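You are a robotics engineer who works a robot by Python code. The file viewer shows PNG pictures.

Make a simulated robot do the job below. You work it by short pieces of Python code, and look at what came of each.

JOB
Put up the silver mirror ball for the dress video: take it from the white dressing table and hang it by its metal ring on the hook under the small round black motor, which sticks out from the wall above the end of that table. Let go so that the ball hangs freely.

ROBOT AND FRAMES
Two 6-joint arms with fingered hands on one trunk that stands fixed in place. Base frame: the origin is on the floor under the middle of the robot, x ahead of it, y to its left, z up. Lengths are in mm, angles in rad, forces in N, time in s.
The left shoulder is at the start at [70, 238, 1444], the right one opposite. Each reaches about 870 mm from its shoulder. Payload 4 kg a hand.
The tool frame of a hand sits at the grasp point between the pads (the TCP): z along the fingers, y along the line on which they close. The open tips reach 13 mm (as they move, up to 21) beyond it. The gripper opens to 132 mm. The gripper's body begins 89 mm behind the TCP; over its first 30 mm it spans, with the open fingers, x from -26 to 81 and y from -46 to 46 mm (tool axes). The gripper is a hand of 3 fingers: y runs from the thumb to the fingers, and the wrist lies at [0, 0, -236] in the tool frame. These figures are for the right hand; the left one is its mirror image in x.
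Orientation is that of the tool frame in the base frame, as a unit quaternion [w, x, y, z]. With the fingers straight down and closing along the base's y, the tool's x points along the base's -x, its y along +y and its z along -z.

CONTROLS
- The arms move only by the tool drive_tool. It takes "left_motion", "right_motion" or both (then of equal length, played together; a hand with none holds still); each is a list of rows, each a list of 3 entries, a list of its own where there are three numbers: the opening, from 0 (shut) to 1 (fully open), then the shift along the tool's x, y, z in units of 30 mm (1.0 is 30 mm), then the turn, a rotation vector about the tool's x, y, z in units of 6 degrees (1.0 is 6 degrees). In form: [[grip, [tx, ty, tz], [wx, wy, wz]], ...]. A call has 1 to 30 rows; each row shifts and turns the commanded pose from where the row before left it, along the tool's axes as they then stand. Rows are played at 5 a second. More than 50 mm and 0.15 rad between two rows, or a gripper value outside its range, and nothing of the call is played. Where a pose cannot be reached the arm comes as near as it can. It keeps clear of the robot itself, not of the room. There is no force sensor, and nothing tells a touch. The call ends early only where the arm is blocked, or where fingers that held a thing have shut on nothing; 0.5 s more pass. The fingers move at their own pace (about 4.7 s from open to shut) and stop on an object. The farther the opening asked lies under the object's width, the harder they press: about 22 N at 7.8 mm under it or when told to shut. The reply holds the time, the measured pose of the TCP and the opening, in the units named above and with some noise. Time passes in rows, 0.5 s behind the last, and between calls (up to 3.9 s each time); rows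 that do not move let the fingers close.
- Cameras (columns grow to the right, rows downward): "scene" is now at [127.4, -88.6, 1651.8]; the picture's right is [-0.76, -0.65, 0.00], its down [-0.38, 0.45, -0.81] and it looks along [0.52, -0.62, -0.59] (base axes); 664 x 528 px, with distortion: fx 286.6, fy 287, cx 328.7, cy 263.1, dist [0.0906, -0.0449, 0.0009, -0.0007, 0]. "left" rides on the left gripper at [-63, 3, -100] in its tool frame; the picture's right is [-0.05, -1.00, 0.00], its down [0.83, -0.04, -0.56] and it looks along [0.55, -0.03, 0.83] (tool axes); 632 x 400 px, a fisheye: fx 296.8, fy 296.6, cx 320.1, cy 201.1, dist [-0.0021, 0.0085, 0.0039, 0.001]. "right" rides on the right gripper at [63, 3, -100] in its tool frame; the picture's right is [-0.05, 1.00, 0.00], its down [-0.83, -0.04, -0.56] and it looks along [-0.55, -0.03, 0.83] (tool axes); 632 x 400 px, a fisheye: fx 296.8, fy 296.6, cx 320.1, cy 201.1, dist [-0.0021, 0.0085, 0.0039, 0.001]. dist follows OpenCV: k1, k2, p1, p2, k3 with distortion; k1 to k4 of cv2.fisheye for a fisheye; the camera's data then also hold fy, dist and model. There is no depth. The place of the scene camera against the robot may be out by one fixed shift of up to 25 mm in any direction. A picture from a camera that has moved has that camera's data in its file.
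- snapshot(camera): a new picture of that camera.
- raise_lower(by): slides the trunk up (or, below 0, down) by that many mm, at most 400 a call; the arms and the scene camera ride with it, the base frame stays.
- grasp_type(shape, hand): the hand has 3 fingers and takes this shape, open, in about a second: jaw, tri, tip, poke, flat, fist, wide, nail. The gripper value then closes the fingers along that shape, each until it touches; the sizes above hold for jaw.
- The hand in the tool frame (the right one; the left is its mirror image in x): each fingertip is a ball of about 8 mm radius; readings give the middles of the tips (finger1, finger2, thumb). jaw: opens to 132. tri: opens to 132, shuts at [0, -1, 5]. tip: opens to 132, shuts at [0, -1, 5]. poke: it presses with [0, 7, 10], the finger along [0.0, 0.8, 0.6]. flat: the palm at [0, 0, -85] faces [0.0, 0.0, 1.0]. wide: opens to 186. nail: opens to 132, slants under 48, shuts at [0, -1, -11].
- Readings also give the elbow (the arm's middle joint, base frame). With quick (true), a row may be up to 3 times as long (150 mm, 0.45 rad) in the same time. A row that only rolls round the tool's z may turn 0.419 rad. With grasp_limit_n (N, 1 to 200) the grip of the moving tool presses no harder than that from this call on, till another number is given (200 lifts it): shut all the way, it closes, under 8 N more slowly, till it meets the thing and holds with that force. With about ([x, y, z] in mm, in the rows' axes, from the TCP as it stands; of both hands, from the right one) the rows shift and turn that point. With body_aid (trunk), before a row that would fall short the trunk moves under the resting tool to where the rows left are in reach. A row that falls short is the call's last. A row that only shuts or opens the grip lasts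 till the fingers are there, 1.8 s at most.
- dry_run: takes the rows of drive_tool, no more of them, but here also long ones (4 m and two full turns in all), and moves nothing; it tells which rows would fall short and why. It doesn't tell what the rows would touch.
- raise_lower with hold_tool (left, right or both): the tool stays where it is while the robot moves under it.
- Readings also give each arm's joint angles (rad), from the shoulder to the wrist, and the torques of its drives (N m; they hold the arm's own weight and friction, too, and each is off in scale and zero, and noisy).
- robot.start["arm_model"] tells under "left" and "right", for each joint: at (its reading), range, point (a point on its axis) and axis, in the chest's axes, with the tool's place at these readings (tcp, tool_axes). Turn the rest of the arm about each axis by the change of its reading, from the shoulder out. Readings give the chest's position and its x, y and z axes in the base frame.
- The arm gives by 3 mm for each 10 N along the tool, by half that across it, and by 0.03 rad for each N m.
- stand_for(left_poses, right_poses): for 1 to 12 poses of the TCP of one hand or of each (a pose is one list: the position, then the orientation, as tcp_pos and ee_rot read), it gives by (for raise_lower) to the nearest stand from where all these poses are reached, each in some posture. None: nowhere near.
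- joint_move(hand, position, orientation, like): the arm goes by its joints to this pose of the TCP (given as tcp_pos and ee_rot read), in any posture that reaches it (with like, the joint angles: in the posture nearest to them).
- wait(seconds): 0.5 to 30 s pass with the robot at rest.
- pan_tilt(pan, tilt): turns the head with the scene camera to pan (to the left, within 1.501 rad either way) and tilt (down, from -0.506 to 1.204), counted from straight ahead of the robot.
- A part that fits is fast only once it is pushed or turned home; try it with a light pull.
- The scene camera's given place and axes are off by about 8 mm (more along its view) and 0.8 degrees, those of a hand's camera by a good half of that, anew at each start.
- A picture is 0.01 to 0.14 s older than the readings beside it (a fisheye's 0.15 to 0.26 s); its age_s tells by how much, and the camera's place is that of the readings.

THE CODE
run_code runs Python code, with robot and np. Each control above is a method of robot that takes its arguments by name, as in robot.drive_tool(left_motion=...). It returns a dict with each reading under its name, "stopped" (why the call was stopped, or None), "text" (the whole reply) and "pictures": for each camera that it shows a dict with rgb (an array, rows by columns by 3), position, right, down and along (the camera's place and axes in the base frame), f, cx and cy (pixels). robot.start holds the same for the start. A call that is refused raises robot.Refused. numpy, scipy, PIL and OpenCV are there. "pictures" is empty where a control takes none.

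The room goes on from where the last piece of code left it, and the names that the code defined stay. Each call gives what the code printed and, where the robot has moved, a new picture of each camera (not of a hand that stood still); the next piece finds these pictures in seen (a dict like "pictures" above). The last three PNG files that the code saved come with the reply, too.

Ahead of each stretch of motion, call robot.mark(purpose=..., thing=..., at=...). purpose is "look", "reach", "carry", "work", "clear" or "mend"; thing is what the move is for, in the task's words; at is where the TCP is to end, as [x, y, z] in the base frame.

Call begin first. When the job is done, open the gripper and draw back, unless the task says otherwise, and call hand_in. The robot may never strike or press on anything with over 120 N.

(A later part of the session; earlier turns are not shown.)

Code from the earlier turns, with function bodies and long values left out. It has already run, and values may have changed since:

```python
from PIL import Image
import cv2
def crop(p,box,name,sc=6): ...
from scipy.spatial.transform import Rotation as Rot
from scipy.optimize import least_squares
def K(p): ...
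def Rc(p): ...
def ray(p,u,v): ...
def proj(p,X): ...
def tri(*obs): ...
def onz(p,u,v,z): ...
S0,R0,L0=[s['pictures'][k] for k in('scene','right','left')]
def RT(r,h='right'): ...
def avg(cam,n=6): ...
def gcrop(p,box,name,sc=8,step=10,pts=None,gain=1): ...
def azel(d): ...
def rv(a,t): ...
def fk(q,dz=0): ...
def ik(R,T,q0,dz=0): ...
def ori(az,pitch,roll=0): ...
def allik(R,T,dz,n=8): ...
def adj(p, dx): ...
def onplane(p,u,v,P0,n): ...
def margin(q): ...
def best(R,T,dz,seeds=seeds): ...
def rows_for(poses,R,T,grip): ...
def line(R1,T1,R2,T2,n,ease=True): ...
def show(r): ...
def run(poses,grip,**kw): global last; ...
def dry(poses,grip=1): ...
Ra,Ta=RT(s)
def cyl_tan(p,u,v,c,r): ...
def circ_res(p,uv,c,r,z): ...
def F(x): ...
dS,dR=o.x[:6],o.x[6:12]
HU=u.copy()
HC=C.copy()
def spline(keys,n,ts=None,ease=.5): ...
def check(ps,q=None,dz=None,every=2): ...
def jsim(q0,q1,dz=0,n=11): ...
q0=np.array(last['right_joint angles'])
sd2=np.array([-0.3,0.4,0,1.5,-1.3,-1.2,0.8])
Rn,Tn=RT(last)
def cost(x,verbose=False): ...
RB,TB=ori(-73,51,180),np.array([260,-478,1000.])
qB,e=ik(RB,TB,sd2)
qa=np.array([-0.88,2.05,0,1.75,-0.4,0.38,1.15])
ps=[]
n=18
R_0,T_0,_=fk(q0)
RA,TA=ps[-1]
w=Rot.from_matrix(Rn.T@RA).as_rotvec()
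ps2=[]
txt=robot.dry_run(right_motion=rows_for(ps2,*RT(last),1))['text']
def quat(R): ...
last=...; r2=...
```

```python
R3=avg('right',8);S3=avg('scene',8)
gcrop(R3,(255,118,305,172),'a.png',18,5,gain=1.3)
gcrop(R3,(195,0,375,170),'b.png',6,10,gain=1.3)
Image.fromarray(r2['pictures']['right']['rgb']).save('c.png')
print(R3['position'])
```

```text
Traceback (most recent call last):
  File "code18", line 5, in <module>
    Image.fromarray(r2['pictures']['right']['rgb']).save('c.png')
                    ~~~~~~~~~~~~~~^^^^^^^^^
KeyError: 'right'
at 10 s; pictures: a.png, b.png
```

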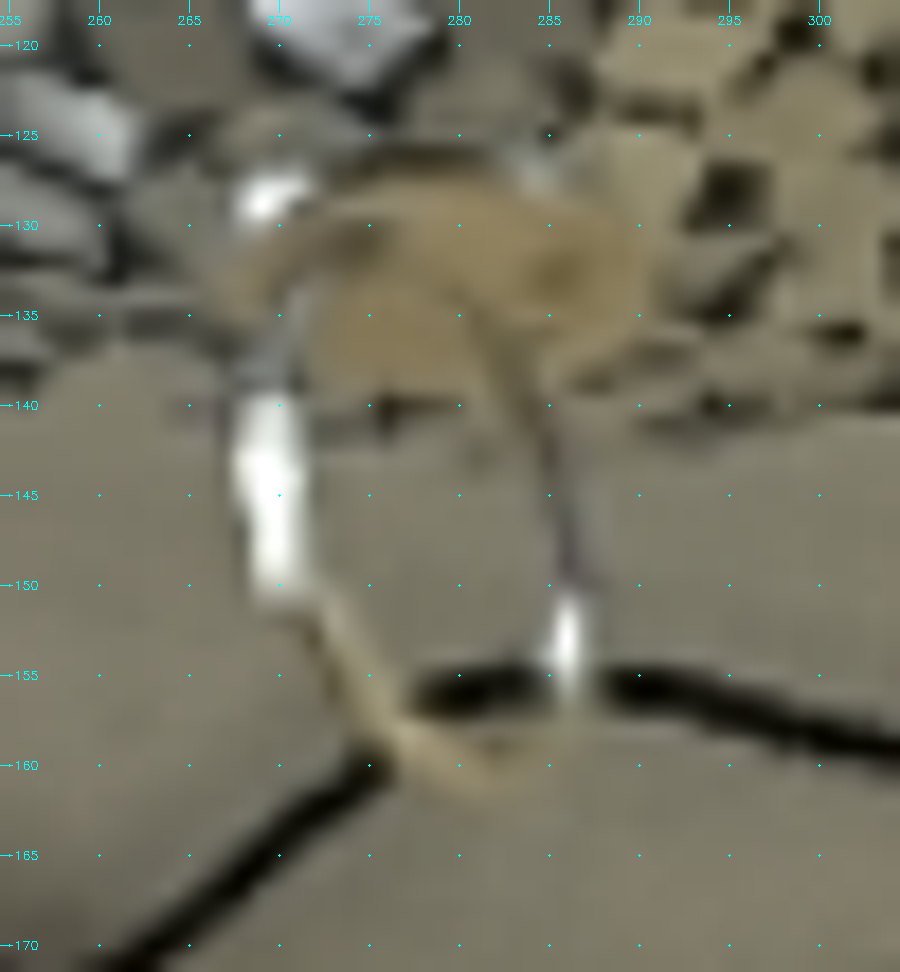

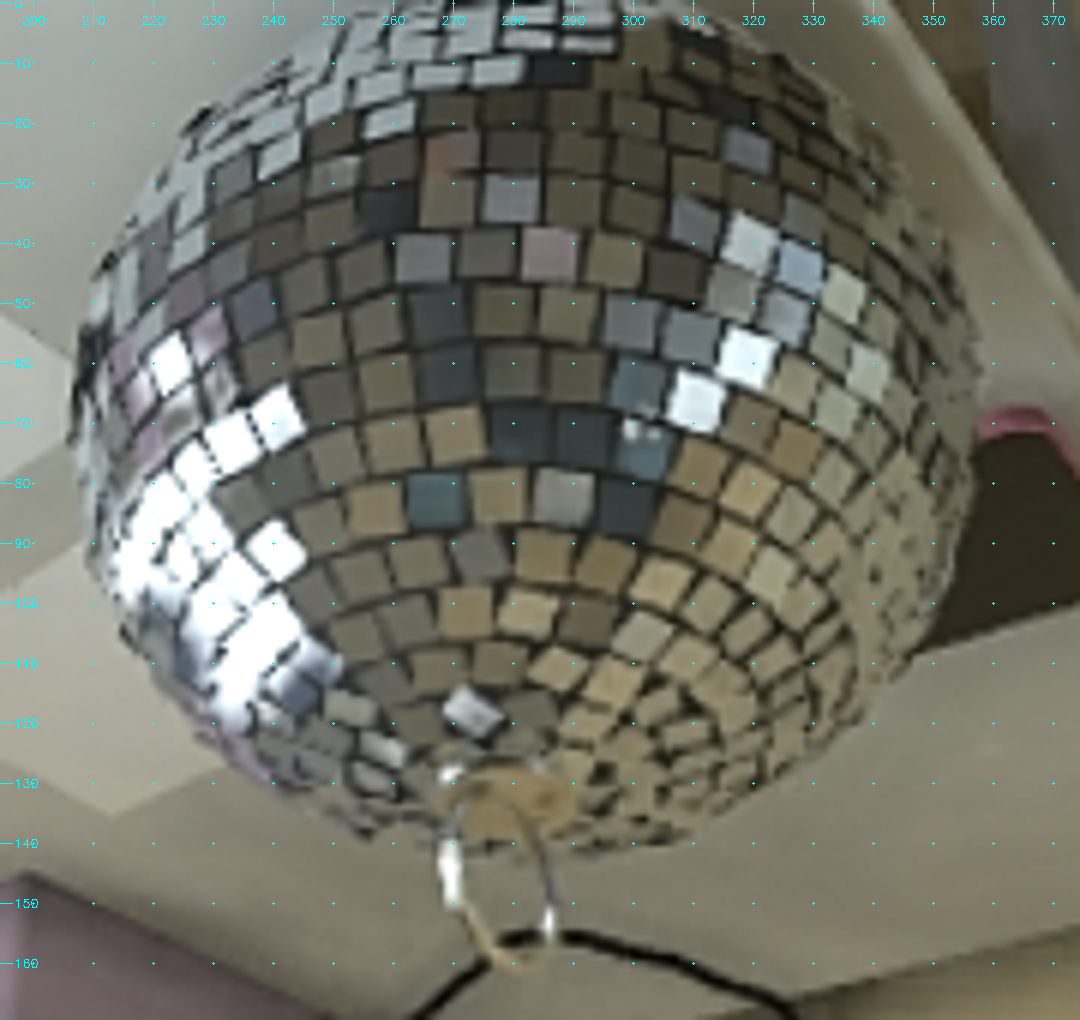

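```python
def sph(p,uv,c,r):
    e=c-p['position'];D=np.linalg.norm(e)
    return np.array([(np.arccos(ray(p,*w)@e/D)-np.arcsin(r/D))*297 for w in uv])
o3=[(206,70),(210,45),(226,19),(243,8.5),(209,93),(215,106),(228,123),(255,138.5),(276,141),(305,139.5),(325,129.5),(340,117),(353,97),(357.5,75),(356,55),(349,36),(332,15),(315,4)]
os_=[(387.8,403),(389.5,394),(397,381.5),(411,375.4),(424,377.5),(437,391),(444.7,411),(441,426),(430,435.5),(418,437),(404,431),(392,417)]
or0=[(246,1),(252,14),(264,21.3),(276,22.8),(290,18),(299,9),(302,1)]
A3=adj(R3,dR);AS=adj(S0,dS);A0=adj(R0,dR)
o=least_squares(lambda x:np.r_[sph(A3,o3,x[:3],x[3]),sph(AS,os_,x[:3],x[3]),sph(A0,or0,x[:3],x[3])],[240,-600,820,75]);print(o.x,o.fun.round(1));BC,BR=o.x[:3],o.x[3]
print('table',tri((A3,422,143),(AS,365,323),(A0,219.5,107)),tri((A3,172,114.5),(AS,477.3,374.5)),tri((A3,213,135),(AS,434,376.3),(A0,220.3,10.5)))
def ringpts(c,azn,r,tilt=0,n=720):
    a=np.linspace(0,2*np.pi,n);h=np.array([-np.sin(azn),np.cos(azn),0]);v=np.array([np.cos(azn)*np.sin(tilt),np.sin(azn)*np.sin(tilt),np.cos(tilt)])
    return c+r*(np.outer(np.cos(a),h)+np.outer(np.sin(a),v))
def curve_res(p,P3,uv):
    Q=proj(p,P3);out=[]
    for w in uv:
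        i=min(np.argmin(((Q-w)**2).sum(1)),len(Q)-2);t=Q[i+1]-Q[i];t/=np.linalg.norm(t);e=w-Q[i];out.append(t[0]*e[1]-t[1]*e[0])
    return np.array(out)
r3uv=np.array([(269.6,137),(269.5,142),(270.5,148),(273,153.5),(276.5,158),(281,160.5),(285,159),(286.5,154),(286.3,148),(284.7,142),(282,136.5),(278,132),(274,130.7),(271,133)])
print('cap',proj(A3,BC+[0,0,BR+2]),azel(BC-A3['position']))
for a0 in(-150,-40):
    o=least_squares(lambda x:np.r_[curve_res(A3,ringpts(x[:3],x[3],x[4]),r3uv),(x[:2]-BC[:2])/2],np.r_[BC+[0,0,BR+18],np.radians(a0),15]);print(o.x,np.degrees(o.x[3]),o.cost)
```

```text
[ 246.888 -597.794  836.472   74.853] [-0.5  0.3  0.8 -1.5 -0.  -0.3  0.  -0.6 -2.1  0.5  0.6  1.3  1.8  0.8  0.3 -0.1 -0.6 -0.7 -0.7 -1.9 -2.2 -1.3 -0.  -0.5  1.8  2.4  2.4  2.   0.8
 -0.3  0.4  0.2 -0.5 -0.7 -0.8 -0.6 -0.7]
table (array([ 562.216, -819.027,  760.147]), [np.float64(3.3), np.float64(6.3), np.float64(3.7)]) (array([ 115.509, -811.763,  791.677]), [np.float64(38.9), np.float64(38.9)]) (array([ 224.783, -731.958,  838.557]), [np.float64(52.9), np.float64(21.4), np.float64(41.5)])
cap [[277.8   134.781]] [-83.854 -42.648]
[ 247.681 -597.706  924.038   -2.425   13.184] -138.9644026652161 0.42300011521193787
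[ 246.353 -597.85   925.517   -0.197   22.204] -11.314276297026936 55.38470999730621
at 10 s; pictures: none, as the robot has not moved
```

```python
RC=np.array([247.5,-597.7,924.]);RAZ=-139.
print('chair',onz(L0,510,147,0),onz(L0,543,172,450),onz(L0,350,260,0),onz(L0,355,290,900),onz(L0,430,335,900),onz(L0,440,235,900),onz(L0,558,215,450))
sdh=np.array([0.6,0.45,0,1.75,-1.2,-1.9,-.8]);sdp=np.array([-.5,.4,0,.8,-2.3,-1.,1.7])
for dz in(50,0,-100):
  for az in(-10,-20,-30):
    for p in(18,):
        r_=ori(az,p,180);q,e=ik(r_,BC-15*r_[:,2],sdp,dz);print('pick',dz,az,p,q.round(2),round(e,3),fk(q,dz)[2][5].round())
for dz in(50,0,-100,-200):
  for az in(-90,-100,-110,-120):
    for p in(12,18):
        r_=ori(az,p,180);q,e=ik(r_,np.array([440,-597,1400])-15*r_[:,2],sdh,dz);print('hang',dz,az,p,q.round(2),round(e,3),fk(q,dz)[2][5].round())
```

```text
chair [-206.166 -857.327    0.   ] [-163.026 -798.181  450.   ] [-1276.545   174.134     0.   ] [-553.229  308.089  900.   ] [-956.093 -158.595  900.   ] [-250.608   33.331  900.   ] [ -456.637 -1118.683   450.   ]
pick 50 -10 18 [-0.38  0.5   0.    0.52 -2.86 -0.95  1.98] 0.129 [  20. -529.  938.]
pick 50 -20 18 [-0.21  0.45  0.    0.24 -2.86 -1.08  2.01] 0.024 [  24. -513.  920.]
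pick 50 -30 18 [-0.34  0.41  0.    0.53 -2.56 -0.9   1.81] 0.0 [  40. -478.  914.]
pick 0 -10 18 [-0.49  0.57  0.    0.65 -2.86 -0.99  2.05] 0.001 [  12. -556.  914.]
pick 0 -20 18 [-0.59  0.54  0.    0.88 -2.56 -0.82  1.84] 0.0 [  22. -516.  914.]
pick 0 -30 18 [-0.62  0.49  0.    1.03 -2.24 -0.74  1.57] 0.0 [  40. -478.  914.]
pick -100 -10 18 [-0.99  0.84  0.    1.32 -2.26 -0.83  1.73] 0.0 [  12. -556.  914.]
pick -100 -20 18 [-1.01  0.8   0.    1.45 -1.95 -0.78  1.46] 0.0 [  22. -516.  914.]
pick -100 -30 18 [-1.    0.75  0.    1.56 -1.67 -0.79  1.19] 0.0 [  40. -478.  914.]
hang 50 -90 12 [ 0.38  0.57  0.    2.02 -0.88 -1.95 -0.72] 0.0 [ 440. -351. 1452.]
hang 50 -90 18 [ 0.43  0.59  0.    2.01 -0.81 -2.01 -0.73] 0.032 [ 443. -356. 1471.]
hang 50 -100 12 [ 0.5   0.46  0.    1.85 -1.08 -1.96 -0.72] 0.0 [ 483. -355. 1452.]
hang 50 -100 18 [ 0.54  0.48  0.    1.84 -1.02 -2.01 -0.73] 0.041 [ 484. -359. 1469.]
hang 50 -110 12 [ 0.61  0.41  0.    1.66 -1.22 -2.01 -0.67] 0.0 [ 524. -366. 1452.]
hang 50 -110 18 [ 0.63  0.42  0.    1.66 -1.17 -2.01 -0.67] 0.083 [ 524. -367. 1462.]
hang 50 -120 12 [ 0.69  0.38  0.    1.47 -1.34 -2.01 -0.58] 0.084 [ 560. -379. 1439.]
hang 50 -120 18 [ 0.71  0.39  0.    1.48 -1.27 -2.01 -0.58] 0.157 [ 557. -380. 1452.]
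hang 0 -90 12 [ 0.51  0.58  0.    2.03 -0.9  -1.98 -0.86] 0.0 [ 440. -351. 1452.]
hang 0 -90 18 [ 0.57  0.56  0.    1.99 -0.88 -2.01 -0.88] 0.056 [ 447. -354. 1467.]
hang 0 -100 12 [ 0.62  0.47  0.    1.86 -1.11 -1.97 -0.85] 0.0 [ 483. -355. 1452.]
hang 0 -100 18 [ 0.66  0.47  0.    1.84 -1.07 -2.01 -0.86] 0.05 [ 486. -358. 1468.]
hang 0 -110 12 [ 0.72  0.41  0.    1.67 -1.27 -2.   -0.79] 0.0 [ 524. -366. 1452.]
hang 0 -110 18 [ 0.74  0.42  0.    1.66 -1.22 -2.01 -0.8 ] 0.079 [ 525. -367. 1463.]
hang 0 -120 12 [ 0.8   0.38  0.    1.48 -1.39 -2.01 -0.7 ] 0.067 [ 561. -380. 1442.]
hang 0 -120 18 [ 0.82  0.39  0.    1.49 -1.33 -2.01 -0.7 ] 0.144 [ 558. -380. 1455.]
hang -100 -90 12 [ 0.81  0.53  0.    1.97 -0.99 -1.96 -1.14] 0.0 [ 440. -351. 1452.]
hang -100 -90 18 [ 0.88  0.51  0.    1.92 -0.98 -2.01 -1.16] 0.035 [ 446. -355. 1472.]
hang -100 -100 12 [ 0.89  0.44  0.    1.8  -1.2  -1.93 -1.09] 0.0 [ 483. -355. 1452.]
hang -100 -100 18 [ 0.96  0.44  0.    1.77 -1.16 -2.01 -1.11] 0.006 [ 482. -361. 1477.]
hang -100 -110 12 [ 0.97  0.39  0.    1.61 -1.36 -1.95 -1.  ] 0.0 [ 524. -366. 1452.]
hang -100 -110 18 [ 1.03  0.4   0.    1.58 -1.32 -2.01 -1.02] 0.017 [ 522. -371. 1475.]
hang -100 -120 12 [ 1.06  0.37  0.    1.4  -1.49 -2.   -0.89] 0.0 [ 563. -384. 1452.]
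hang -100 -120 18 [ 1.09  0.38  0.    1.4  -1.44 -2.01 -0.9 ] 0.07 [ 558. -385. 1467.]
hang -200 -90 12 [ 1.14  0.43  0.    1.81 -1.11 -1.88 -1.35] 0.0 [ 440. -351. 1452.]
hang -200 -90 18 [ 1.22  0.42  0.    1.75 -1.09 -1.95 -1.37] 0.0 [ 440. -358. 1478.]
hang -200 -100 12 [ 1.19  0.37  0.    1.65 -1.31 -1.85 -1.25] 0.0 [ 483. -355. 1452.]
hang -200 -100 18 [ 1.27  0.37  0.    1.59 -1.28 -1.93 -1.27] 0.0 [ 482. -362. 1478.]
hang -200 -110 12 [ 1.25  0.34  0.    1.45 -1.46 -1.87 -1.13] 0.0 [ 524. -366. 1452.]
hang -200 -110 18 [ 1.33  0.34  0.    1.4  -1.42 -1.94 -1.14] 0.0 [ 522. -372. 1478.]
hang -200 -120 12 [ 1.33  0.33  0.    1.23 -1.59 -1.92 -0.99] 0.0 [ 563. -384. 1452.]
hang -200 -120 18 [ 1.41  0.33  0.    1.17 -1.54 -1.98 -0.99] 0.0 [ 560. -390. 1478.]
at 10 s; pictures: none, as the robot has not moved
```

```python
RG=ori(-24,16,180);Tpre=BC-115*RG[:,2]
R,T=RT(last)
ps=spline([[*T,-73,51,180],[190,-505,935,-48,33,180],[*Tpre,-24,16,180]],14)
check(ps)
hp=np.array([[x,sg*y,z] for x in(-20,20) for sg in(1,-1) for y,z in((102,-13),(90,-35),(70,-60),(30,-90),(0,-85))]+[[85,0,-95]])
print([round(np.linalg.norm(hp@r_.T+t_-BC,axis=1).min()-75) for r_,t_ in ps],[round((hp@r_.T+t_)[:,2].min()) for r_,t_ in ps])
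txt=robot.dry_run(right_motion=rows_for(ps,R,T,1))['text'];print(txt)
if txt.startswith('every row'):
    robot.mark(purpose='reach',thing='silver mirror ball',at=list(map(float,BC-12*RG[:,2])))
    last=robot.grasp_type(shape='wide',hand='right');show(last)
    r4=run(ps,1)
```

```text
0 [ 253. -480.  994.] [-0.8   0.8   0.    2.29 -0.16 -1.51  0.28] e0.000 m0.22 dq0.08 elb [ -69. -468. 1269.] wr [ 202. -335. 1174.] man 272
2 [ 235. -485.  978.] [-0.92  0.73  0.    2.25 -0.37 -1.34  0.26] e0.000 m0.23 dq0.12 elb [-102. -451. 1276.] wr [ 163. -334. 1145.] man 281
4 [ 212. -494.  958.] [-1.03  0.64  0.    2.15 -0.65 -1.11  0.31] e0.000 m0.12 dq0.15 elb [-135. -428. 1287.] wr [ 111. -341. 1107.] man 295
6 [ 190. -505.  935.] [-1.09  0.57  0.    1.97 -1.01 -0.89  0.51] e0.000 m0.06 dq0.19 elb [-155. -410. 1293.] wr [  57. -358. 1064.] man 314
8 [ 172. -520.  912.] [-1.07  0.53  0.    1.74 -1.47 -0.76  0.87] e0.000 m0.08 dq0.24 elb [-159. -398. 1287.] wr [   9. -386. 1019.] man 338
10 [ 159. -535.  891.] [-1.    0.5   0.    1.47 -1.93 -0.77  1.27] e0.000 m0.15 dq0.22 elb [-151. -390. 1268.] wr [ -28. -419.  977.] man 363
12 [ 149. -548.  874.] [-0.9   0.48  0.    1.21 -2.26 -0.88  1.57] e0.000 m0.25 dq0.15 elb [-134. -385. 1245.] wr [ -53. -449.  945.] man 384
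13 [ 146. -553.  868.] [-0.85  0.47  0.    1.1  -2.37 -0.94  1.66] e0.000 m0.30 dq0.11 elb [-124. -383. 1234.] wr [ -62. -460.  933.] man 391
[137, 131, 125, 118, 112, 107, 102, 97, 93, 91, 89, 89, 89, 90] [991, 983, 973, 962, 951, 934, 915, 897, 879, 862, 846, 833, 821, 813]
every row is in reach
right fingertips at the last pose, as now bent (base frame): [[178.0, -485.0, 856.0], [184.0, -488.0, 879.0], [119.0, -622.0, 867.0]]
{'stopped': None, 'clock': 11.3, 'right_tcp_pos': [259.5, -477.9, 999.8], 'right_ee_rot': [0.269, 0.559, 0.759, -0.198], 'right_width': 185.8, 'right_fingertips': [[11.9, 101.3, -11.5], [-12.1, 102.5, -12.3], [-0.5, -101.1, -15.3]], 'right_joint angles': [-0.761, 0.843, 0.0, 2.3, -0.075, -1.564, 0.302], 'right_joint torques': [-1.23, 6.76, -0.14, 5.11, -0.42, -0.12, -0.17], 'right_elbow': [-52.0, -478.0, 1268.5], 'chest position': [1.6, -0.0, 1444.7]}
{'stopped': None, 'clock': 14.6, 'right_tcp_pos': [145.4, -552.7, 869.3], 'right_ee_rot': [0.588, 0.167, 0.781, -0.128], 'right_width': 184.4, 'right_fingertips': [[11.7, 101.1, -12.0], [-11.2, 100.7, -12.3], [-0.5, -101.8, -15.5]], 'right_joint angles': [-0.859, 0.473, 0.0, 1.115, -2.351, -0.937, 1.646], 'right_joint torques': [-7.46, 5.25, -0.04, 1.55, 0.27, -0.7, -0.21], 'right_elbow': [-124.1, -384.8, 1236.4], 'chest position': [-0.5, -0.2, 1444.9]}
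at 15 s; pictures: scene, right
```

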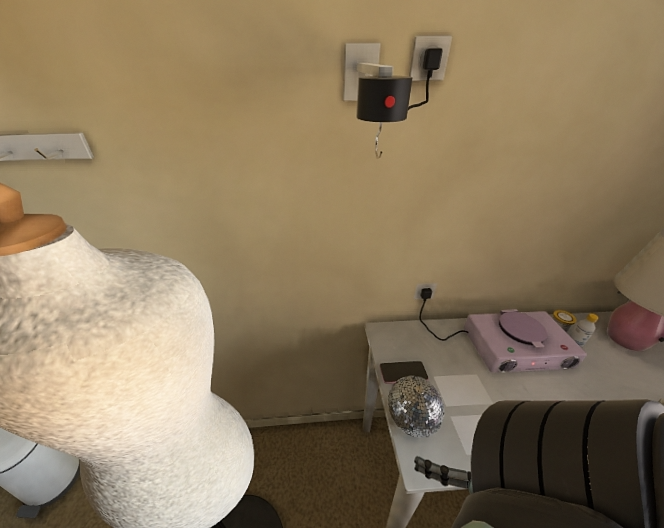

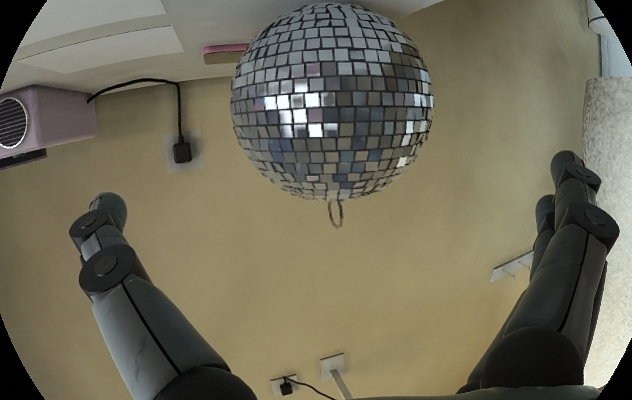

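```python
R4=avg('right',8);A4=adj(R4,dR)
def outline(p,c,r,n=90):
    e=c-p['position'];D=np.linalg.norm(e);e=e/D;a=np.cross(e,[0,0,1.]);a/=np.linalg.norm(a);b=np.cross(e,a);th=np.arcsin(r/D);t=np.linspace(0,2*np.pi,n,endpoint=False)
    return proj(p,p['position']+100*(np.cos(th)*e+np.sin(th)*(np.outer(np.cos(t),a)+np.outer(np.sin(t),b))))
R,T=RT(last)
gcrop(R4,(215,0,450,240),'a.png',4,10,pts=outline(A4,BC,75))
gcrop(R4,(315,188,360,236),'b.png',18,5,pts=proj(A4,ringpts(RC,np.radians(RAZ),13.2,n=40)))
gcrop(R4,(0,0,632,400),'c.png',2,50,pts=proj(A4,np.array(last['right_fingertips'])@R.T+T))
```

```text
at 15 s; pictures: a.png, b.png, c.png
```

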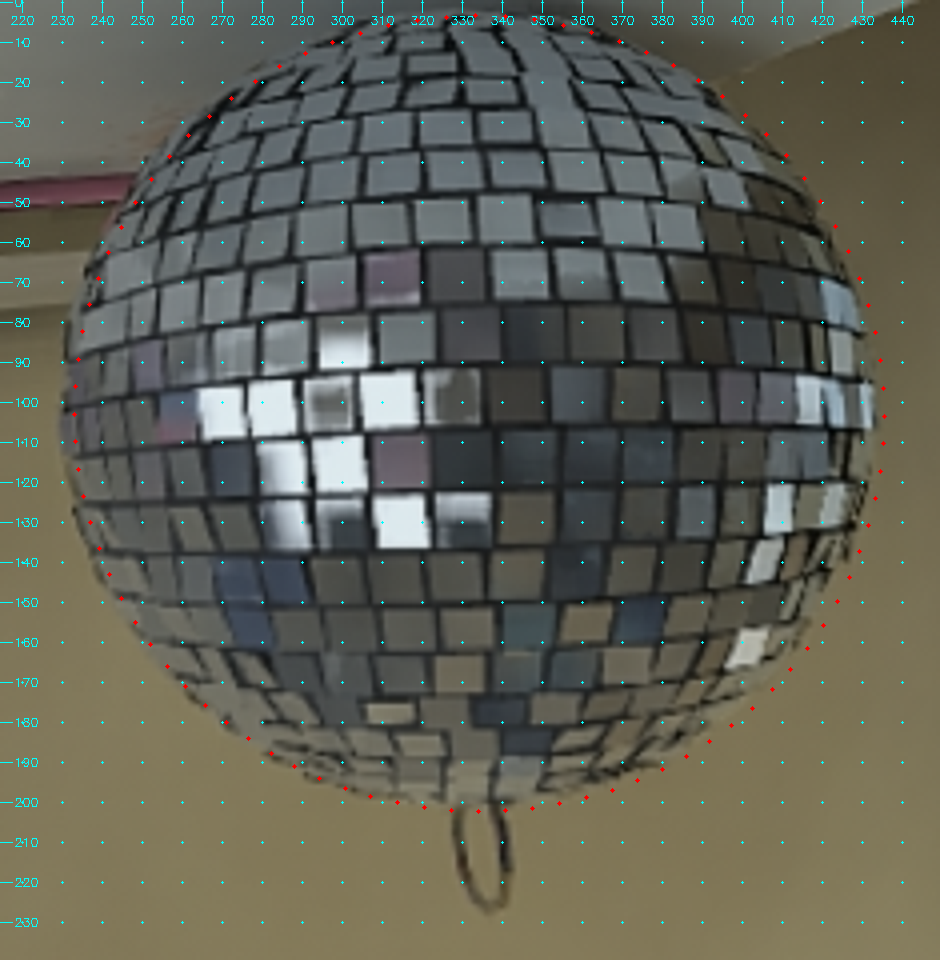

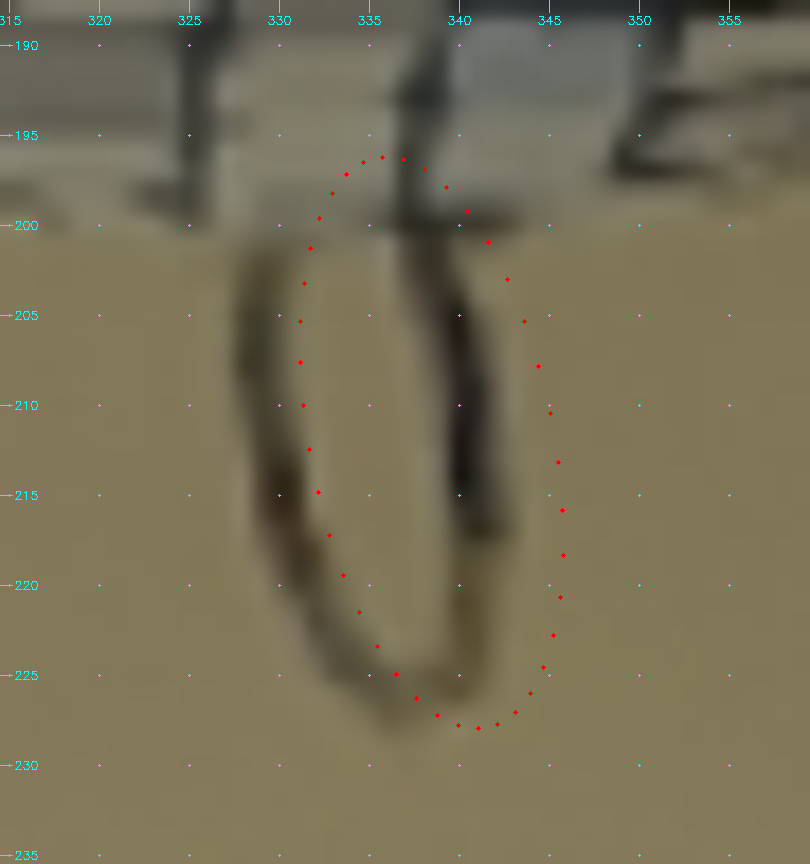

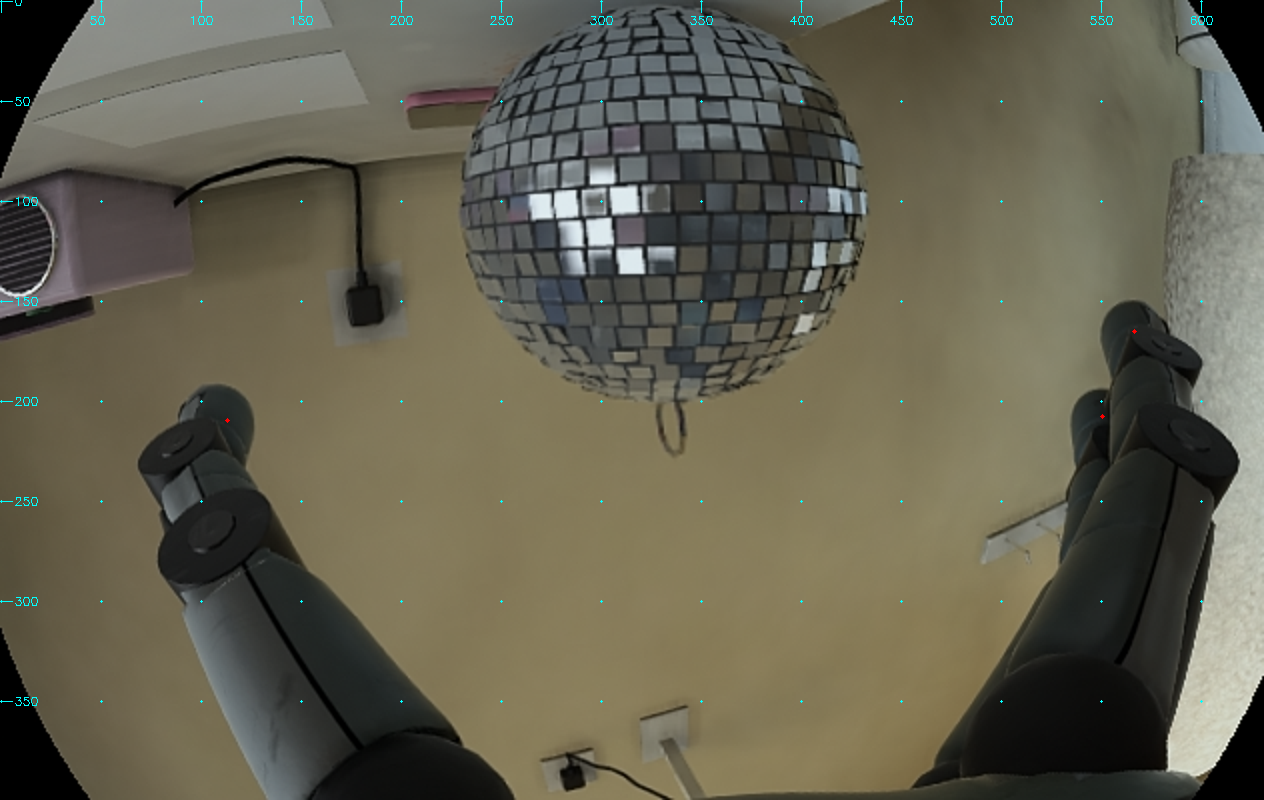

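```python
o4=[(229.8,104),(231,88),(236,66),(247,46),(262,30),(300,8.5),(395,25),(411,41),(426,69),(432.8,100),(430,128),(416,157),(400,175),(372,193.5),(338,200.8),(315,199),(290,191),(270,180),(250,160),(238,140)]
o=least_squares(lambda x:sph(A4,o4,x,75),BC);print(o.x,o.fun.round(1));B4=o.x
B3=least_squares(lambda x:sph(A3,o3,x,75),BC).x;print(B3)
o=least_squares(lambda x:np.r_[sph(A4,o4,x[:3],x[3]),sph(A3,o3,x[:3],x[3])],np.r_[BC,75]);print(o.x)
r4uv=np.array([(329,203),(329,208),(329.7,214),(331.2,220),(333.5,224.5),(336.5,226.3),(339.5,225.3),(340.6,221),(341,215),(340.5,209),(339,203.5)])
o=least_squares(lambda x:np.r_[curve_res(A3,ringpts(B3+x[:3],x[3],x[4]),r3uv),curve_res(A4,ringpts(B4+x[:3],x[3],x[4]),r4uv)],[0,0,88,np.radians(-137),13]);print(o.x,np.degrees(o.x[3]),o.fun.round(1));RING=o.x
print('ball in tool',(B4-T)@R)
for nm,uv,x in(('t dist',(89,222),9),('t mid',(106,267),11),('f dist',(585,174),20),('f mid',(595,216),22)):
    print(nm,(onplane(A4,*uv,T+R[:,0]*x,R[:,0])-T)@R)
for nm,uv,x in(('t dist',(157,190),9),('t mid',(148,243),11),('f dist',(526,154),20),('f mid',(558,205),22)):
    print('jaw',nm,(onplane(A0,*uv,Ta+Ra[:,0]*x,Ra[:,0])-Ta)@Ra)
```

```text
[ 246.363 -599.915  835.502] [ 0.6  0.3  0.9  0.5 -0.4 -1.1 -0.1 -0.1 -0.6  0.3  0.9  0.2 -0.   0.6 -0.  -0.6 -1.  -0.3 -0.2  0.3]
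[ 247.435 -598.379  836.143]
[ 247.501 -600.209  835.248   75.421]
[ 0.386 -0.584 87.336 -2.384 12.957] -136.59810827577695 [ 0.1  0.4  0.3  0.4  0.3 -0.2 -0.5  0.1  0.4  0.4  0.3 -0.2 -0.7 -0.2 -0.4 -0.4 -0.1  0.3  0.5  0.1  0.2 -0.3 -0.3 -0.1 -0.1]
ball in tool [  1.764  -1.379 116.448]
t dist [  9.    -94.224 -37.404]
t mid [ 11.    -67.05  -60.811]
f dist [ 20.     86.864 -34.789]
f mid [ 22.     64.333 -60.852]
jaw t dist [  9.    -71.176 -15.948]
jaw t mid [ 11.    -56.412 -49.335]
jaw f dist [ 20.     69.164 -18.907]
jaw f mid [ 22.     55.741 -54.129]
at 15 s; pictures: none, as the robot has not moved
```

```python
R,T=RT(last);Tg=T+R@np.array([1.5,-1.2,101.])
ps=line(R,T,R,Tg,7)
robot.mark(purpose='reach',thing='silver mirror ball',at=list(map(float,Tg)))
r5=run(ps+[ps[-1]]*3,list(np.linspace(1,.93,7))+[.68]*3,grasp_limit_n=20)
print(r5['text'][-400:])
```

```text
{'stopped': None, 'clock': 17.9, 'right_tcp_pos': [232.6, -593.8, 838.8], 'right_ee_rot': [0.586, 0.167, 0.782, -0.129], 'right_width': 143.2, 'right_fingertips': [[12.1, 80.5, 2.0], [-12.3, 80.5, 2.1], [0.1, -77.3, 2.5]], 'right_joint angles': [-0.565, 0.501, 0.0, 0.873, -2.47, -0.836, 1.752], 'right_joint torques': [-4.18, 7.74, -0.16, 1.95, 0.16, -0.63, -0.18], 'right_elbow': [-55.6, -391.6, 1190.9], 'chest position': [-0.3, 0.0, 1444.9]}
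.501, 0.0, 0.873, -2.47, -0.836, 1.752]
right_joint torques: [-4.18, 7.74, -0.16, 1.95, 0.16, -0.63, -0.18]
right_elbow: [-55.6, -391.6, 1190.9]
right joints allow a turn about the tool's z of: [1.222, -4.712]
trunk travel left (down, up): [-890.0, 50.0]
chest position: [-0.3, 0.0, 1444.9]
chest axes: [[1.0, 0.0, -0.0003], [0.0, 1.0, -0.0002], [0.0003, 0.0002, 1.0]]
head pan, tilt: [-0.867, 0.627]
at 18 s; pictures: scene, right
```

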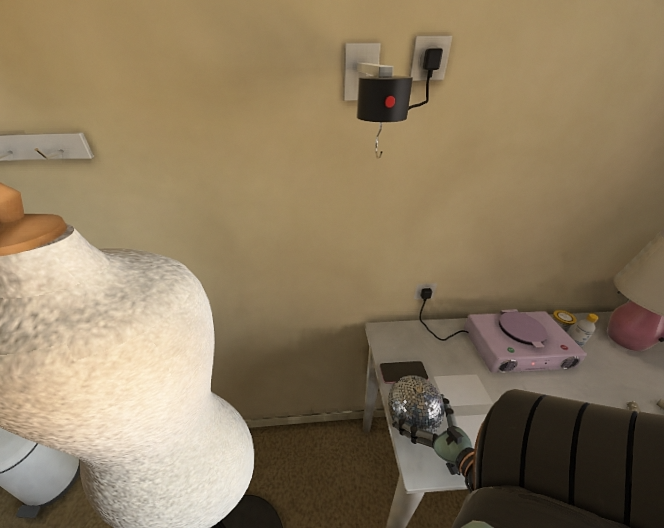

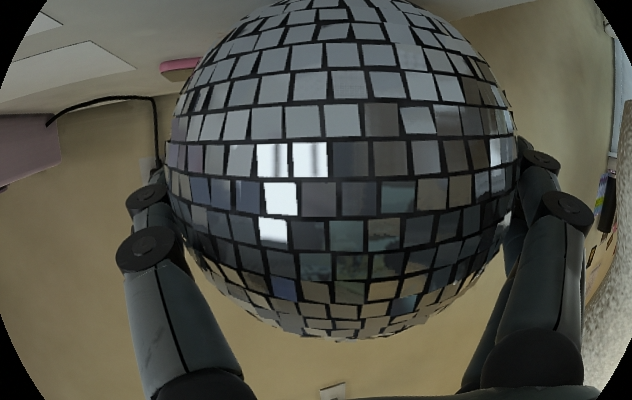

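```python
R5=avg('right',6);A5=adj(R5,dR);R,T=RT(last);R5r,T5=R.copy(),T.copy()
gcrop(R5,(140,0,560,360),'a.png',3,20,pts=outline(A5,B4,75))
o5=[(166,140),(175,102),(190,71),(215,38),(250,9),(440,19),(470,46),(496,81),(513,124),(497,252),(470,287),(430,318),(390,335),(340,341),(300,334),(260,317),(225,290),(200,259)]
o=least_squares(lambda x:sph(A5,o5,x,75),B4);print(o.x,B4,(o.x-T)@R,o.fun.round(1));BT=(o.x-T)@R
RingT=BT+RING[:3]@R;print(RingT, azel(R[:,2]))
sdh=np.array([1.2,.36,0,1.5,-1.4,-1.9,-1.1])
for dz in(-150,-200,-250):
  for d in(-100,-50,0):
    r_=ori(-110,16,180);Tc=HC+d*HU+[0,0,1493]-r_@RingT;q,e=ik(r_,Tc,sdh,dz);print(dz,d,Tc.round(),q.round(2),round(e,3),fk(q,dz)[2][[3,5]].round().tolist());check([(r_,Tc)],q,dz)
```

```text
[ 245.339 -599.366  835.771] [ 246.363 -599.915  835.502] [-0.979  0.204 14.193] [ 1.   1.3  1.1  1.7  3.  -1.8 -2.7 -1.8 -1.1  2.   1.5  1.7  2.2  1.8 -0.  -1.6 -3.4 -4.8]
[-84.995  -0.696  -9.651] [-24.47  -16.232]
-150 -100 [ 387. -526. 1409.] [ 1.08  0.28  0.    1.81 -1.58 -1.99 -1.33] 0.0 [[356.0, -325.0, 1176.0], [464.0, -313.0, 1474.0]]
0 [ 387. -526. 1409.] [ 1.08  0.28  0.    1.81 -1.58 -1.99 -1.33] e0.000 m0.02 dq0.00 elb [ 356. -325. 1176.] wr [ 464. -313. 1474.] man 108
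-150 -50 [ 422. -561. 1409.] [ 1.13  0.34  0.    1.64 -1.45 -1.98 -1.19] 0.0 [[356.0, -345.0, 1192.0], [500.0, -348.0, 1474.0]]
0 [ 422. -561. 1409.] [ 1.13  0.34  0.    1.64 -1.45 -1.98 -1.19] e0.000 m0.03 dq0.00 elb [ 356. -345. 1192.] wr [ 500. -348. 1474.] man 130
-150 0 [ 458. -596. 1409.] [ 1.19  0.38  0.    1.43 -1.36 -1.93 -1.04] 0.0 [[358.0, -355.0, 1213.0], [536.0, -383.0, 1474.0]]
0 [ 458. -596. 1409.] [ 1.19  0.38  0.    1.43 -1.36 -1.93 -1.04] e0.000 m0.07 dq0.00 elb [ 358. -355. 1213.] wr [ 536. -383. 1474.] man 153
-200 -100 [ 387. -526. 1409.] [ 1.23  0.25  0.    1.71 -1.62 -1.95 -1.38] 0.0 [[373.0, -316.0, 1170.0], [464.0, -313.0, 1474.0]]
0 [ 387. -526. 1409.] [ 1.23  0.25  0.    1.71 -1.62 -1.95 -1.38] e0.000 m0.06 dq0.00 elb [ 373. -316. 1170.] wr [ 464. -313. 1474.] man 103
-200 -50 [ 422. -561. 1409.] [ 1.28  0.31  0.    1.53 -1.5  -1.94 -1.24] 0.0 [[371.0, -335.0, 1184.0], [500.0, -348.0, 1474.0]]
0 [ 422. -561. 1409.] [ 1.28  0.31  0.    1.53 -1.5  -1.94 -1.24] e0.000 m0.07 dq0.00 elb [ 371. -335. 1184.] wr [ 500. -348. 1474.] man 125
-200 0 [ 458. -596. 1409.] [ 1.34  0.35  0.    1.32 -1.42 -1.89 -1.08] 0.0 [[371.0, -346.0, 1206.0], [536.0, -383.0, 1474.0]]
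0 [ 458. -596. 1409.] [ 1.34  0.35  0.    1.32 -1.42 -1.89 -1.08] e0.000 m0.11 dq0.00 elb [ 371. -346. 1206.] wr [ 536. -383. 1474.] man 146
-250 -100 [ 387. -526. 1409.] [ 1.39  0.22  0.    1.59 -1.65 -1.91 -1.41] 0.0 [[383.0, -307.0, 1167.0], [464.0, -313.0, 1474.0]]
0 [ 387. -526. 1409.] [ 1.39  0.22  0.    1.59 -1.65 -1.91 -1.41] e0.000 m0.10 dq0.00 elb [ 383. -307. 1167.] wr [ 464. -313. 1474.] man 98
-250 -50 [ 422. -561. 1409.] [ 1.43  0.28  0.    1.4  -1.54 -1.9  -1.26] 0.0 [[380.0, -325.0, 1181.0], [500.0, -348.0, 1474.0]]
0 [ 422. -561. 1409.] [ 1.43  0.28  0.    1.4  -1.54 -1.9  -1.26] e0.000 m0.11 dq0.00 elb [ 380. -325. 1181.] wr [ 500. -348. 1474.] man 120
-250 0 [ 458. -596. 1409.] [ 1.5   0.32  0.    1.18 -1.47 -1.85 -1.1 ] 0.0 [[376.0, -337.0, 1204.0], [536.0, -383.0, 1474.0]]
0 [ 458. -596. 1409.] [ 1.5   0.32  0.    1.18 -1.47 -1.85 -1.1 ] e0.000 m0.15 dq0.00 elb [ 376. -337. 1204.] wr [ 536. -383. 1474.] man 139
at 18 s; pictures: a.png
```

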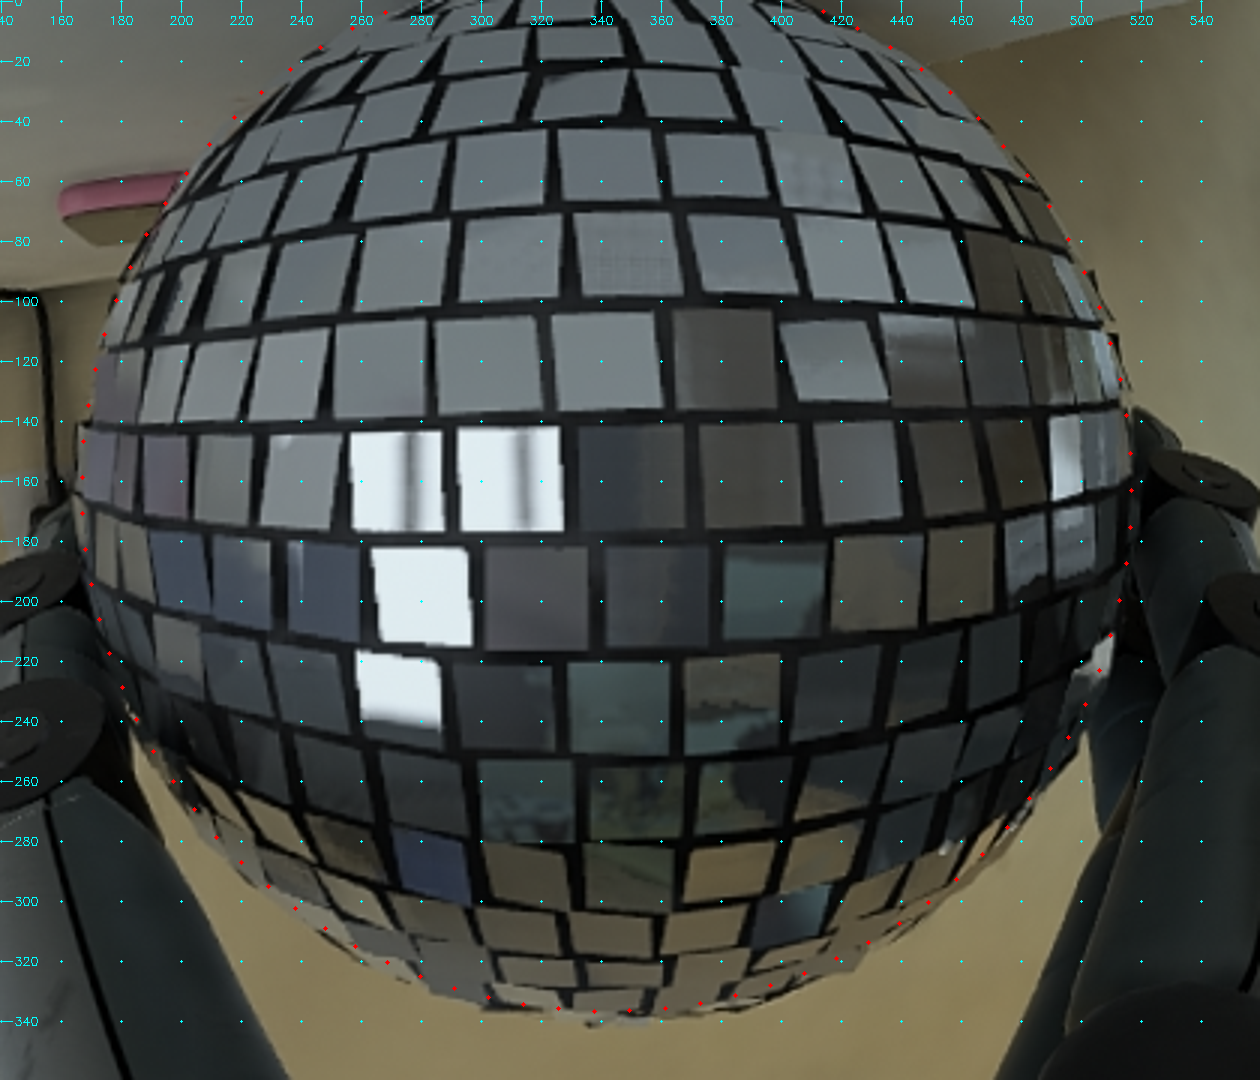

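```python
R,T=RT(last);G=.68
robot.mark(purpose='carry',thing='silver mirror ball',at=[456,-596,1385])
r6=run(line(R,T,R,T+[0,0,45],4),G)
R6=avg('right',4)
def slip(Pa,Pb):
    ga,gb=[cv2.cvtColor(np.clip(p['rgb'],0,255).astype(np.uint8),cv2.COLOR_RGB2GRAY) for p in(Pa,Pb)]
    k=np.ones((11,11),np.uint8)
    fa,fb=[cv2.GaussianBlur((np.clip(cv2.morphologyEx(g,cv2.MORPH_BLACKHAT,k)/(cv2.morphologyEx(g,cv2.MORPH_CLOSE,k)+5.),0,.4)*600).astype(np.uint8),(0,0),1.2) for g in(ga,gb)]
    p0=np.array([[u,v] for u in(260,340,420) for v in(70,160,260)],np.float32)
    p1,st,_=cv2.calcOpticalFlowPyrLK(fa,fb,p0,None,winSize=(61,61),maxLevel=2);return (p1-p0).round(1).tolist()
print(slip(R5,R6))
R,T=RT(last)
psC=spline([[*T,*(azel(R[:,2])*[1,-1]),180],[290,-590,1020,-55,12,180],[360,-575,1170,-86,6,180],[400,-545,1330,-103,3,180]],24)
q=check(psC);dry(psC,G)
for dz in(-50,-100,-150,-200):q=check(psC[-1:],q,dz)
```

```text
{'stopped': None, 'clock': 19.1, 'right_tcp_pos': [231.8, -594.7, 884.0], 'right_ee_rot': [0.589, 0.165, 0.781, -0.125], 'right_width': 143.2, 'right_fingertips': [[12.1, 80.5, 2.0], [-12.3, 80.5, 2.1], [0.1, -77.3, 2.5]], 'right_joint angles': [-0.763, 0.595, 0.0, 1.173, -2.231, -0.775, 1.593], 'right_joint torques': [-3.91, 7.53, -0.24, 2.43, 0.09, -1.48, -0.12], 'right_elbow': [-94.6, -416.7, 1231.6], 'chest position': [-0.1, -0.7, 1444.9]}
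[[-0.20000000298023224, 1.2999999523162842], [0.10000000149011612, 2.4000000953674316], [0.4000000059604645, 1.2999999523162842], [0.20000000298023224, 1.899999976158142], [0.20000000298023224, 2.700000047683716], [-0.30000001192092896, 1.5], [0.6000000238418579, 1.600000023841858], [0.10000000149011612, 2.9000000953674316], [-0.699999988079071, 1.7999999523162842]]
0 [ 236. -594.  893.] [-0.79  0.61  0.    1.24 -2.13 -0.76  1.51] e0.000 m0.36 dq0.10 elb [ -95. -420. 1238.] wr [  31. -495.  957.] man 365
2 [ 245. -594.  918.] [-0.85  0.63  0.    1.41 -1.83 -0.77  1.26] e0.000 m0.30 dq0.16 elb [-103. -427. 1252.] wr [  51. -475.  979.] man 357
4 [ 258. -593.  948.] [-0.89  0.67  0.    1.59 -1.51 -0.84  0.99] e0.000 m0.26 dq0.16 elb [-106. -436. 1264.] wr [  79. -451. 1007.] man 351
6 [ 274. -592.  984.] [-0.89  0.7   0.    1.77 -1.22 -0.99  0.73] e0.000 m0.26 dq0.13 elb [-101. -445. 1269.] wr [ 116. -424. 1039.] man 348
8 [ 293. -590. 1025.] [-0.83  0.72  0.    1.91 -1.01 -1.19  0.51] e0.000 m0.32 dq0.11 elb [ -87. -449. 1260.] wr [ 164. -397. 1074.] man 340
10 [ 315. -586. 1070.] [-0.68  0.69  0.    2.01 -0.9  -1.4   0.3 ] e0.000 m0.47 dq0.11 elb [ -62. -441. 1234.] wr [ 222. -373. 1111.] man 279
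12 [ 338. -582. 1117.] [-0.48  0.61  0.    2.04 -0.89 -1.59  0.08] e0.000 m0.42 dq0.11 elb [ -23. -422. 1199.] wr [ 283. -354. 1149.] man 226
14 [ 358. -576. 1164.] [-0.27  0.53  0.    2.04 -0.96 -1.73 -0.12] e0.000 m0.28 dq0.10 elb [  27. -401. 1171.] wr [ 338. -342. 1190.] man 197
16 [ 373. -568. 1210.] [-0.09  0.47  0.    2.02 -1.06 -1.82 -0.3 ] e0.000 m0.18 dq0.08 elb [  75. -384. 1159.] wr [ 379. -333. 1230.] man 162
18 [ 384. -561. 1252.] [ 0.06  0.43  0.    2.01 -1.16 -1.88 -0.45] e0.000 m0.13 dq0.07 elb [ 117. -370. 1156.] wr [ 409. -326. 1269.] man 135
20 [ 392. -553. 1289.] [ 0.18  0.39  0.    1.99 -1.25 -1.9  -0.57] e0.000 m0.11 dq0.06 elb [ 152. -359. 1159.] wr [ 431. -321. 1304.] man 114
22 [ 398. -547. 1319.] [ 0.27  0.36  0.    1.97 -1.33 -1.91 -0.66] e0.000 m0.10 dq0.04 elb [ 180. -350. 1164.] wr [ 447. -317. 1332.] man 101
23 [ 400. -545. 1330.] [ 0.31  0.35  0.    1.96 -1.35 -1.91 -0.7 ] e0.000 m0.10 dq0.04 elb [ 191. -346. 1167.] wr [ 453. -315. 1342.] man 97
every row is in reach
right fingertips at the last pose, as now bent (base frame): [[480.0, -565.0, 1318.0], [479.0, -566.0, 1342.0], [326.0, -529.0, 1330.0]]
0 [ 400. -545. 1330.] [ 0.41  0.37  0.    2.   -1.37 -1.91 -0.85] e0.000 m0.09 dq0.15 elb [ 218. -352. 1133.] wr [ 453. -315. 1342.] man 97
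0 [ 400. -545. 1330.] [ 0.54  0.37  0.    2.01 -1.39 -1.9  -0.99] e0.000 m0.11 dq0.14 elb [ 248. -355. 1104.] wr [ 453. -315. 1342.] man 97
0 [ 400. -545. 1330.] [ 0.67  0.37  0.    2.   -1.42 -1.87 -1.11] e0.000 m0.13 dq0.14 elb [ 280. -353. 1079.] wr [ 453. -315. 1342.] man 97
0 [ 400. -545. 1330.] [ 0.82  0.35  0.    1.97 -1.44 -1.83 -1.23] e0.000 m0.17 dq0.15 elb [ 311. -347. 1061.] wr [ 453. -315. 1342.] man 97
at 19 s; pictures: scene, right
```

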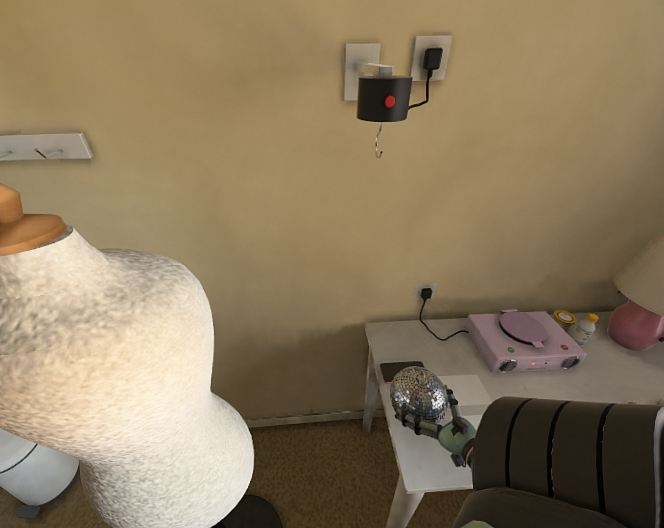

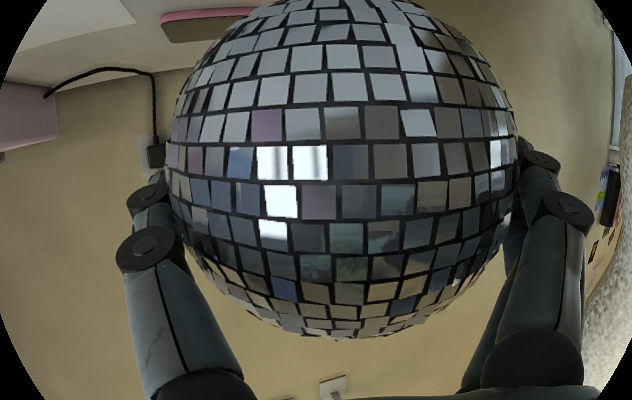

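```python
R,T=RT(last)
psC=spline([[*T,*(azel(R[:,2])*[1,-1]),180],[290,-590,1020,-55,12,180],[358,-578,1170,-85,7,180],[403,-558,1330,-101,5,180]],24)
check(psC,every=6)
txt=robot.dry_run(right_motion=rows_for(psC,R,T,G))['text'];print(txt)
if txt.startswith('every row'):
    r7=run(psC,G);R7=avg('right',4);S7=avg('scene',8);print(np.round(slip(R5,R7),1).tolist())
    R,T=RT(last);RingLoc=(ringpts(RING[:3],RING[3],13,n=24))@R5r+BT
    gcrop(S7,(330,110,440,290),'a.png',6,10,pts=np.vstack([proj(adj(S7,dS),RingLoc[::3]@R.T+T),outline(adj(S7,dS),R@BT+T,75,30)]))
```

```text
0 [ 236. -594.  893.] [-0.79  0.6   0.    1.24 -2.13 -0.76  1.51] e0.000 m0.37 dq0.10 elb [ -95. -420. 1238.] wr [  31. -495.  957.] man 365
6 [ 274. -592.  984.] [-0.89  0.7   0.    1.77 -1.22 -0.99  0.73] e0.000 m0.26 dq0.13 elb [-101. -444. 1268.] wr [ 117. -424. 1038.] man 348
12 [ 336. -583. 1117.] [-0.49  0.64  0.    2.06 -0.86 -1.6   0.09] e0.000 m0.41 dq0.11 elb [ -25. -429. 1205.] wr [ 279. -357. 1152.] man 231
18 [ 384. -568. 1252.] [ 0.04  0.49  0.    2.03 -1.07 -1.9  -0.44] e0.000 m0.11 dq0.07 elb [ 111. -387. 1163.] wr [ 403. -334. 1276.] man 143
23 [ 403. -558. 1330.] [ 0.31  0.41  0.    1.98 -1.24 -1.93 -0.69] e0.000 m0.07 dq0.04 elb [ 187. -366. 1175.] wr [ 448. -327. 1351.] man 109
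every row is in reach
right fingertips at the last pose, as now bent (base frame): [[484.0, -575.0, 1318.0], [483.0, -577.0, 1342.0], [329.0, -545.0, 1330.0]]
{'stopped': None, 'clock': 25.1, 'right_tcp_pos': [405.5, -559.0, 1330.6], 'right_ee_rot': [0.429, 0.569, 0.468, -0.523], 'right_width': 142.4, 'right_fingertips': [[11.9, 79.3, 2.3], [-11.9, 78.5, 2.3], [0.1, -77.3, 2.5]], 'right_joint angles': [0.309, 0.417, 0.0, 1.977, -1.243, -1.936, -0.691], 'right_joint torques': [9.25, 6.91, -0.07, 5.86, -0.92, 0.91, -0.17], 'right_elbow': [187.9, -365.8, 1176.0], 'chest position': [2.4, 0.0, 1444.1]}
[[-1.3, 2.1], [-0.8, 3.6], [-0.2, 2.5], [-0.5, 2.5], [-0.7, 4.1], [-0.9, 2.5], [0.2, 2.2], [-0.4, 3.8], [-1.1, 2.8]]
at 25 s; pictures: scene, right, a.png
```

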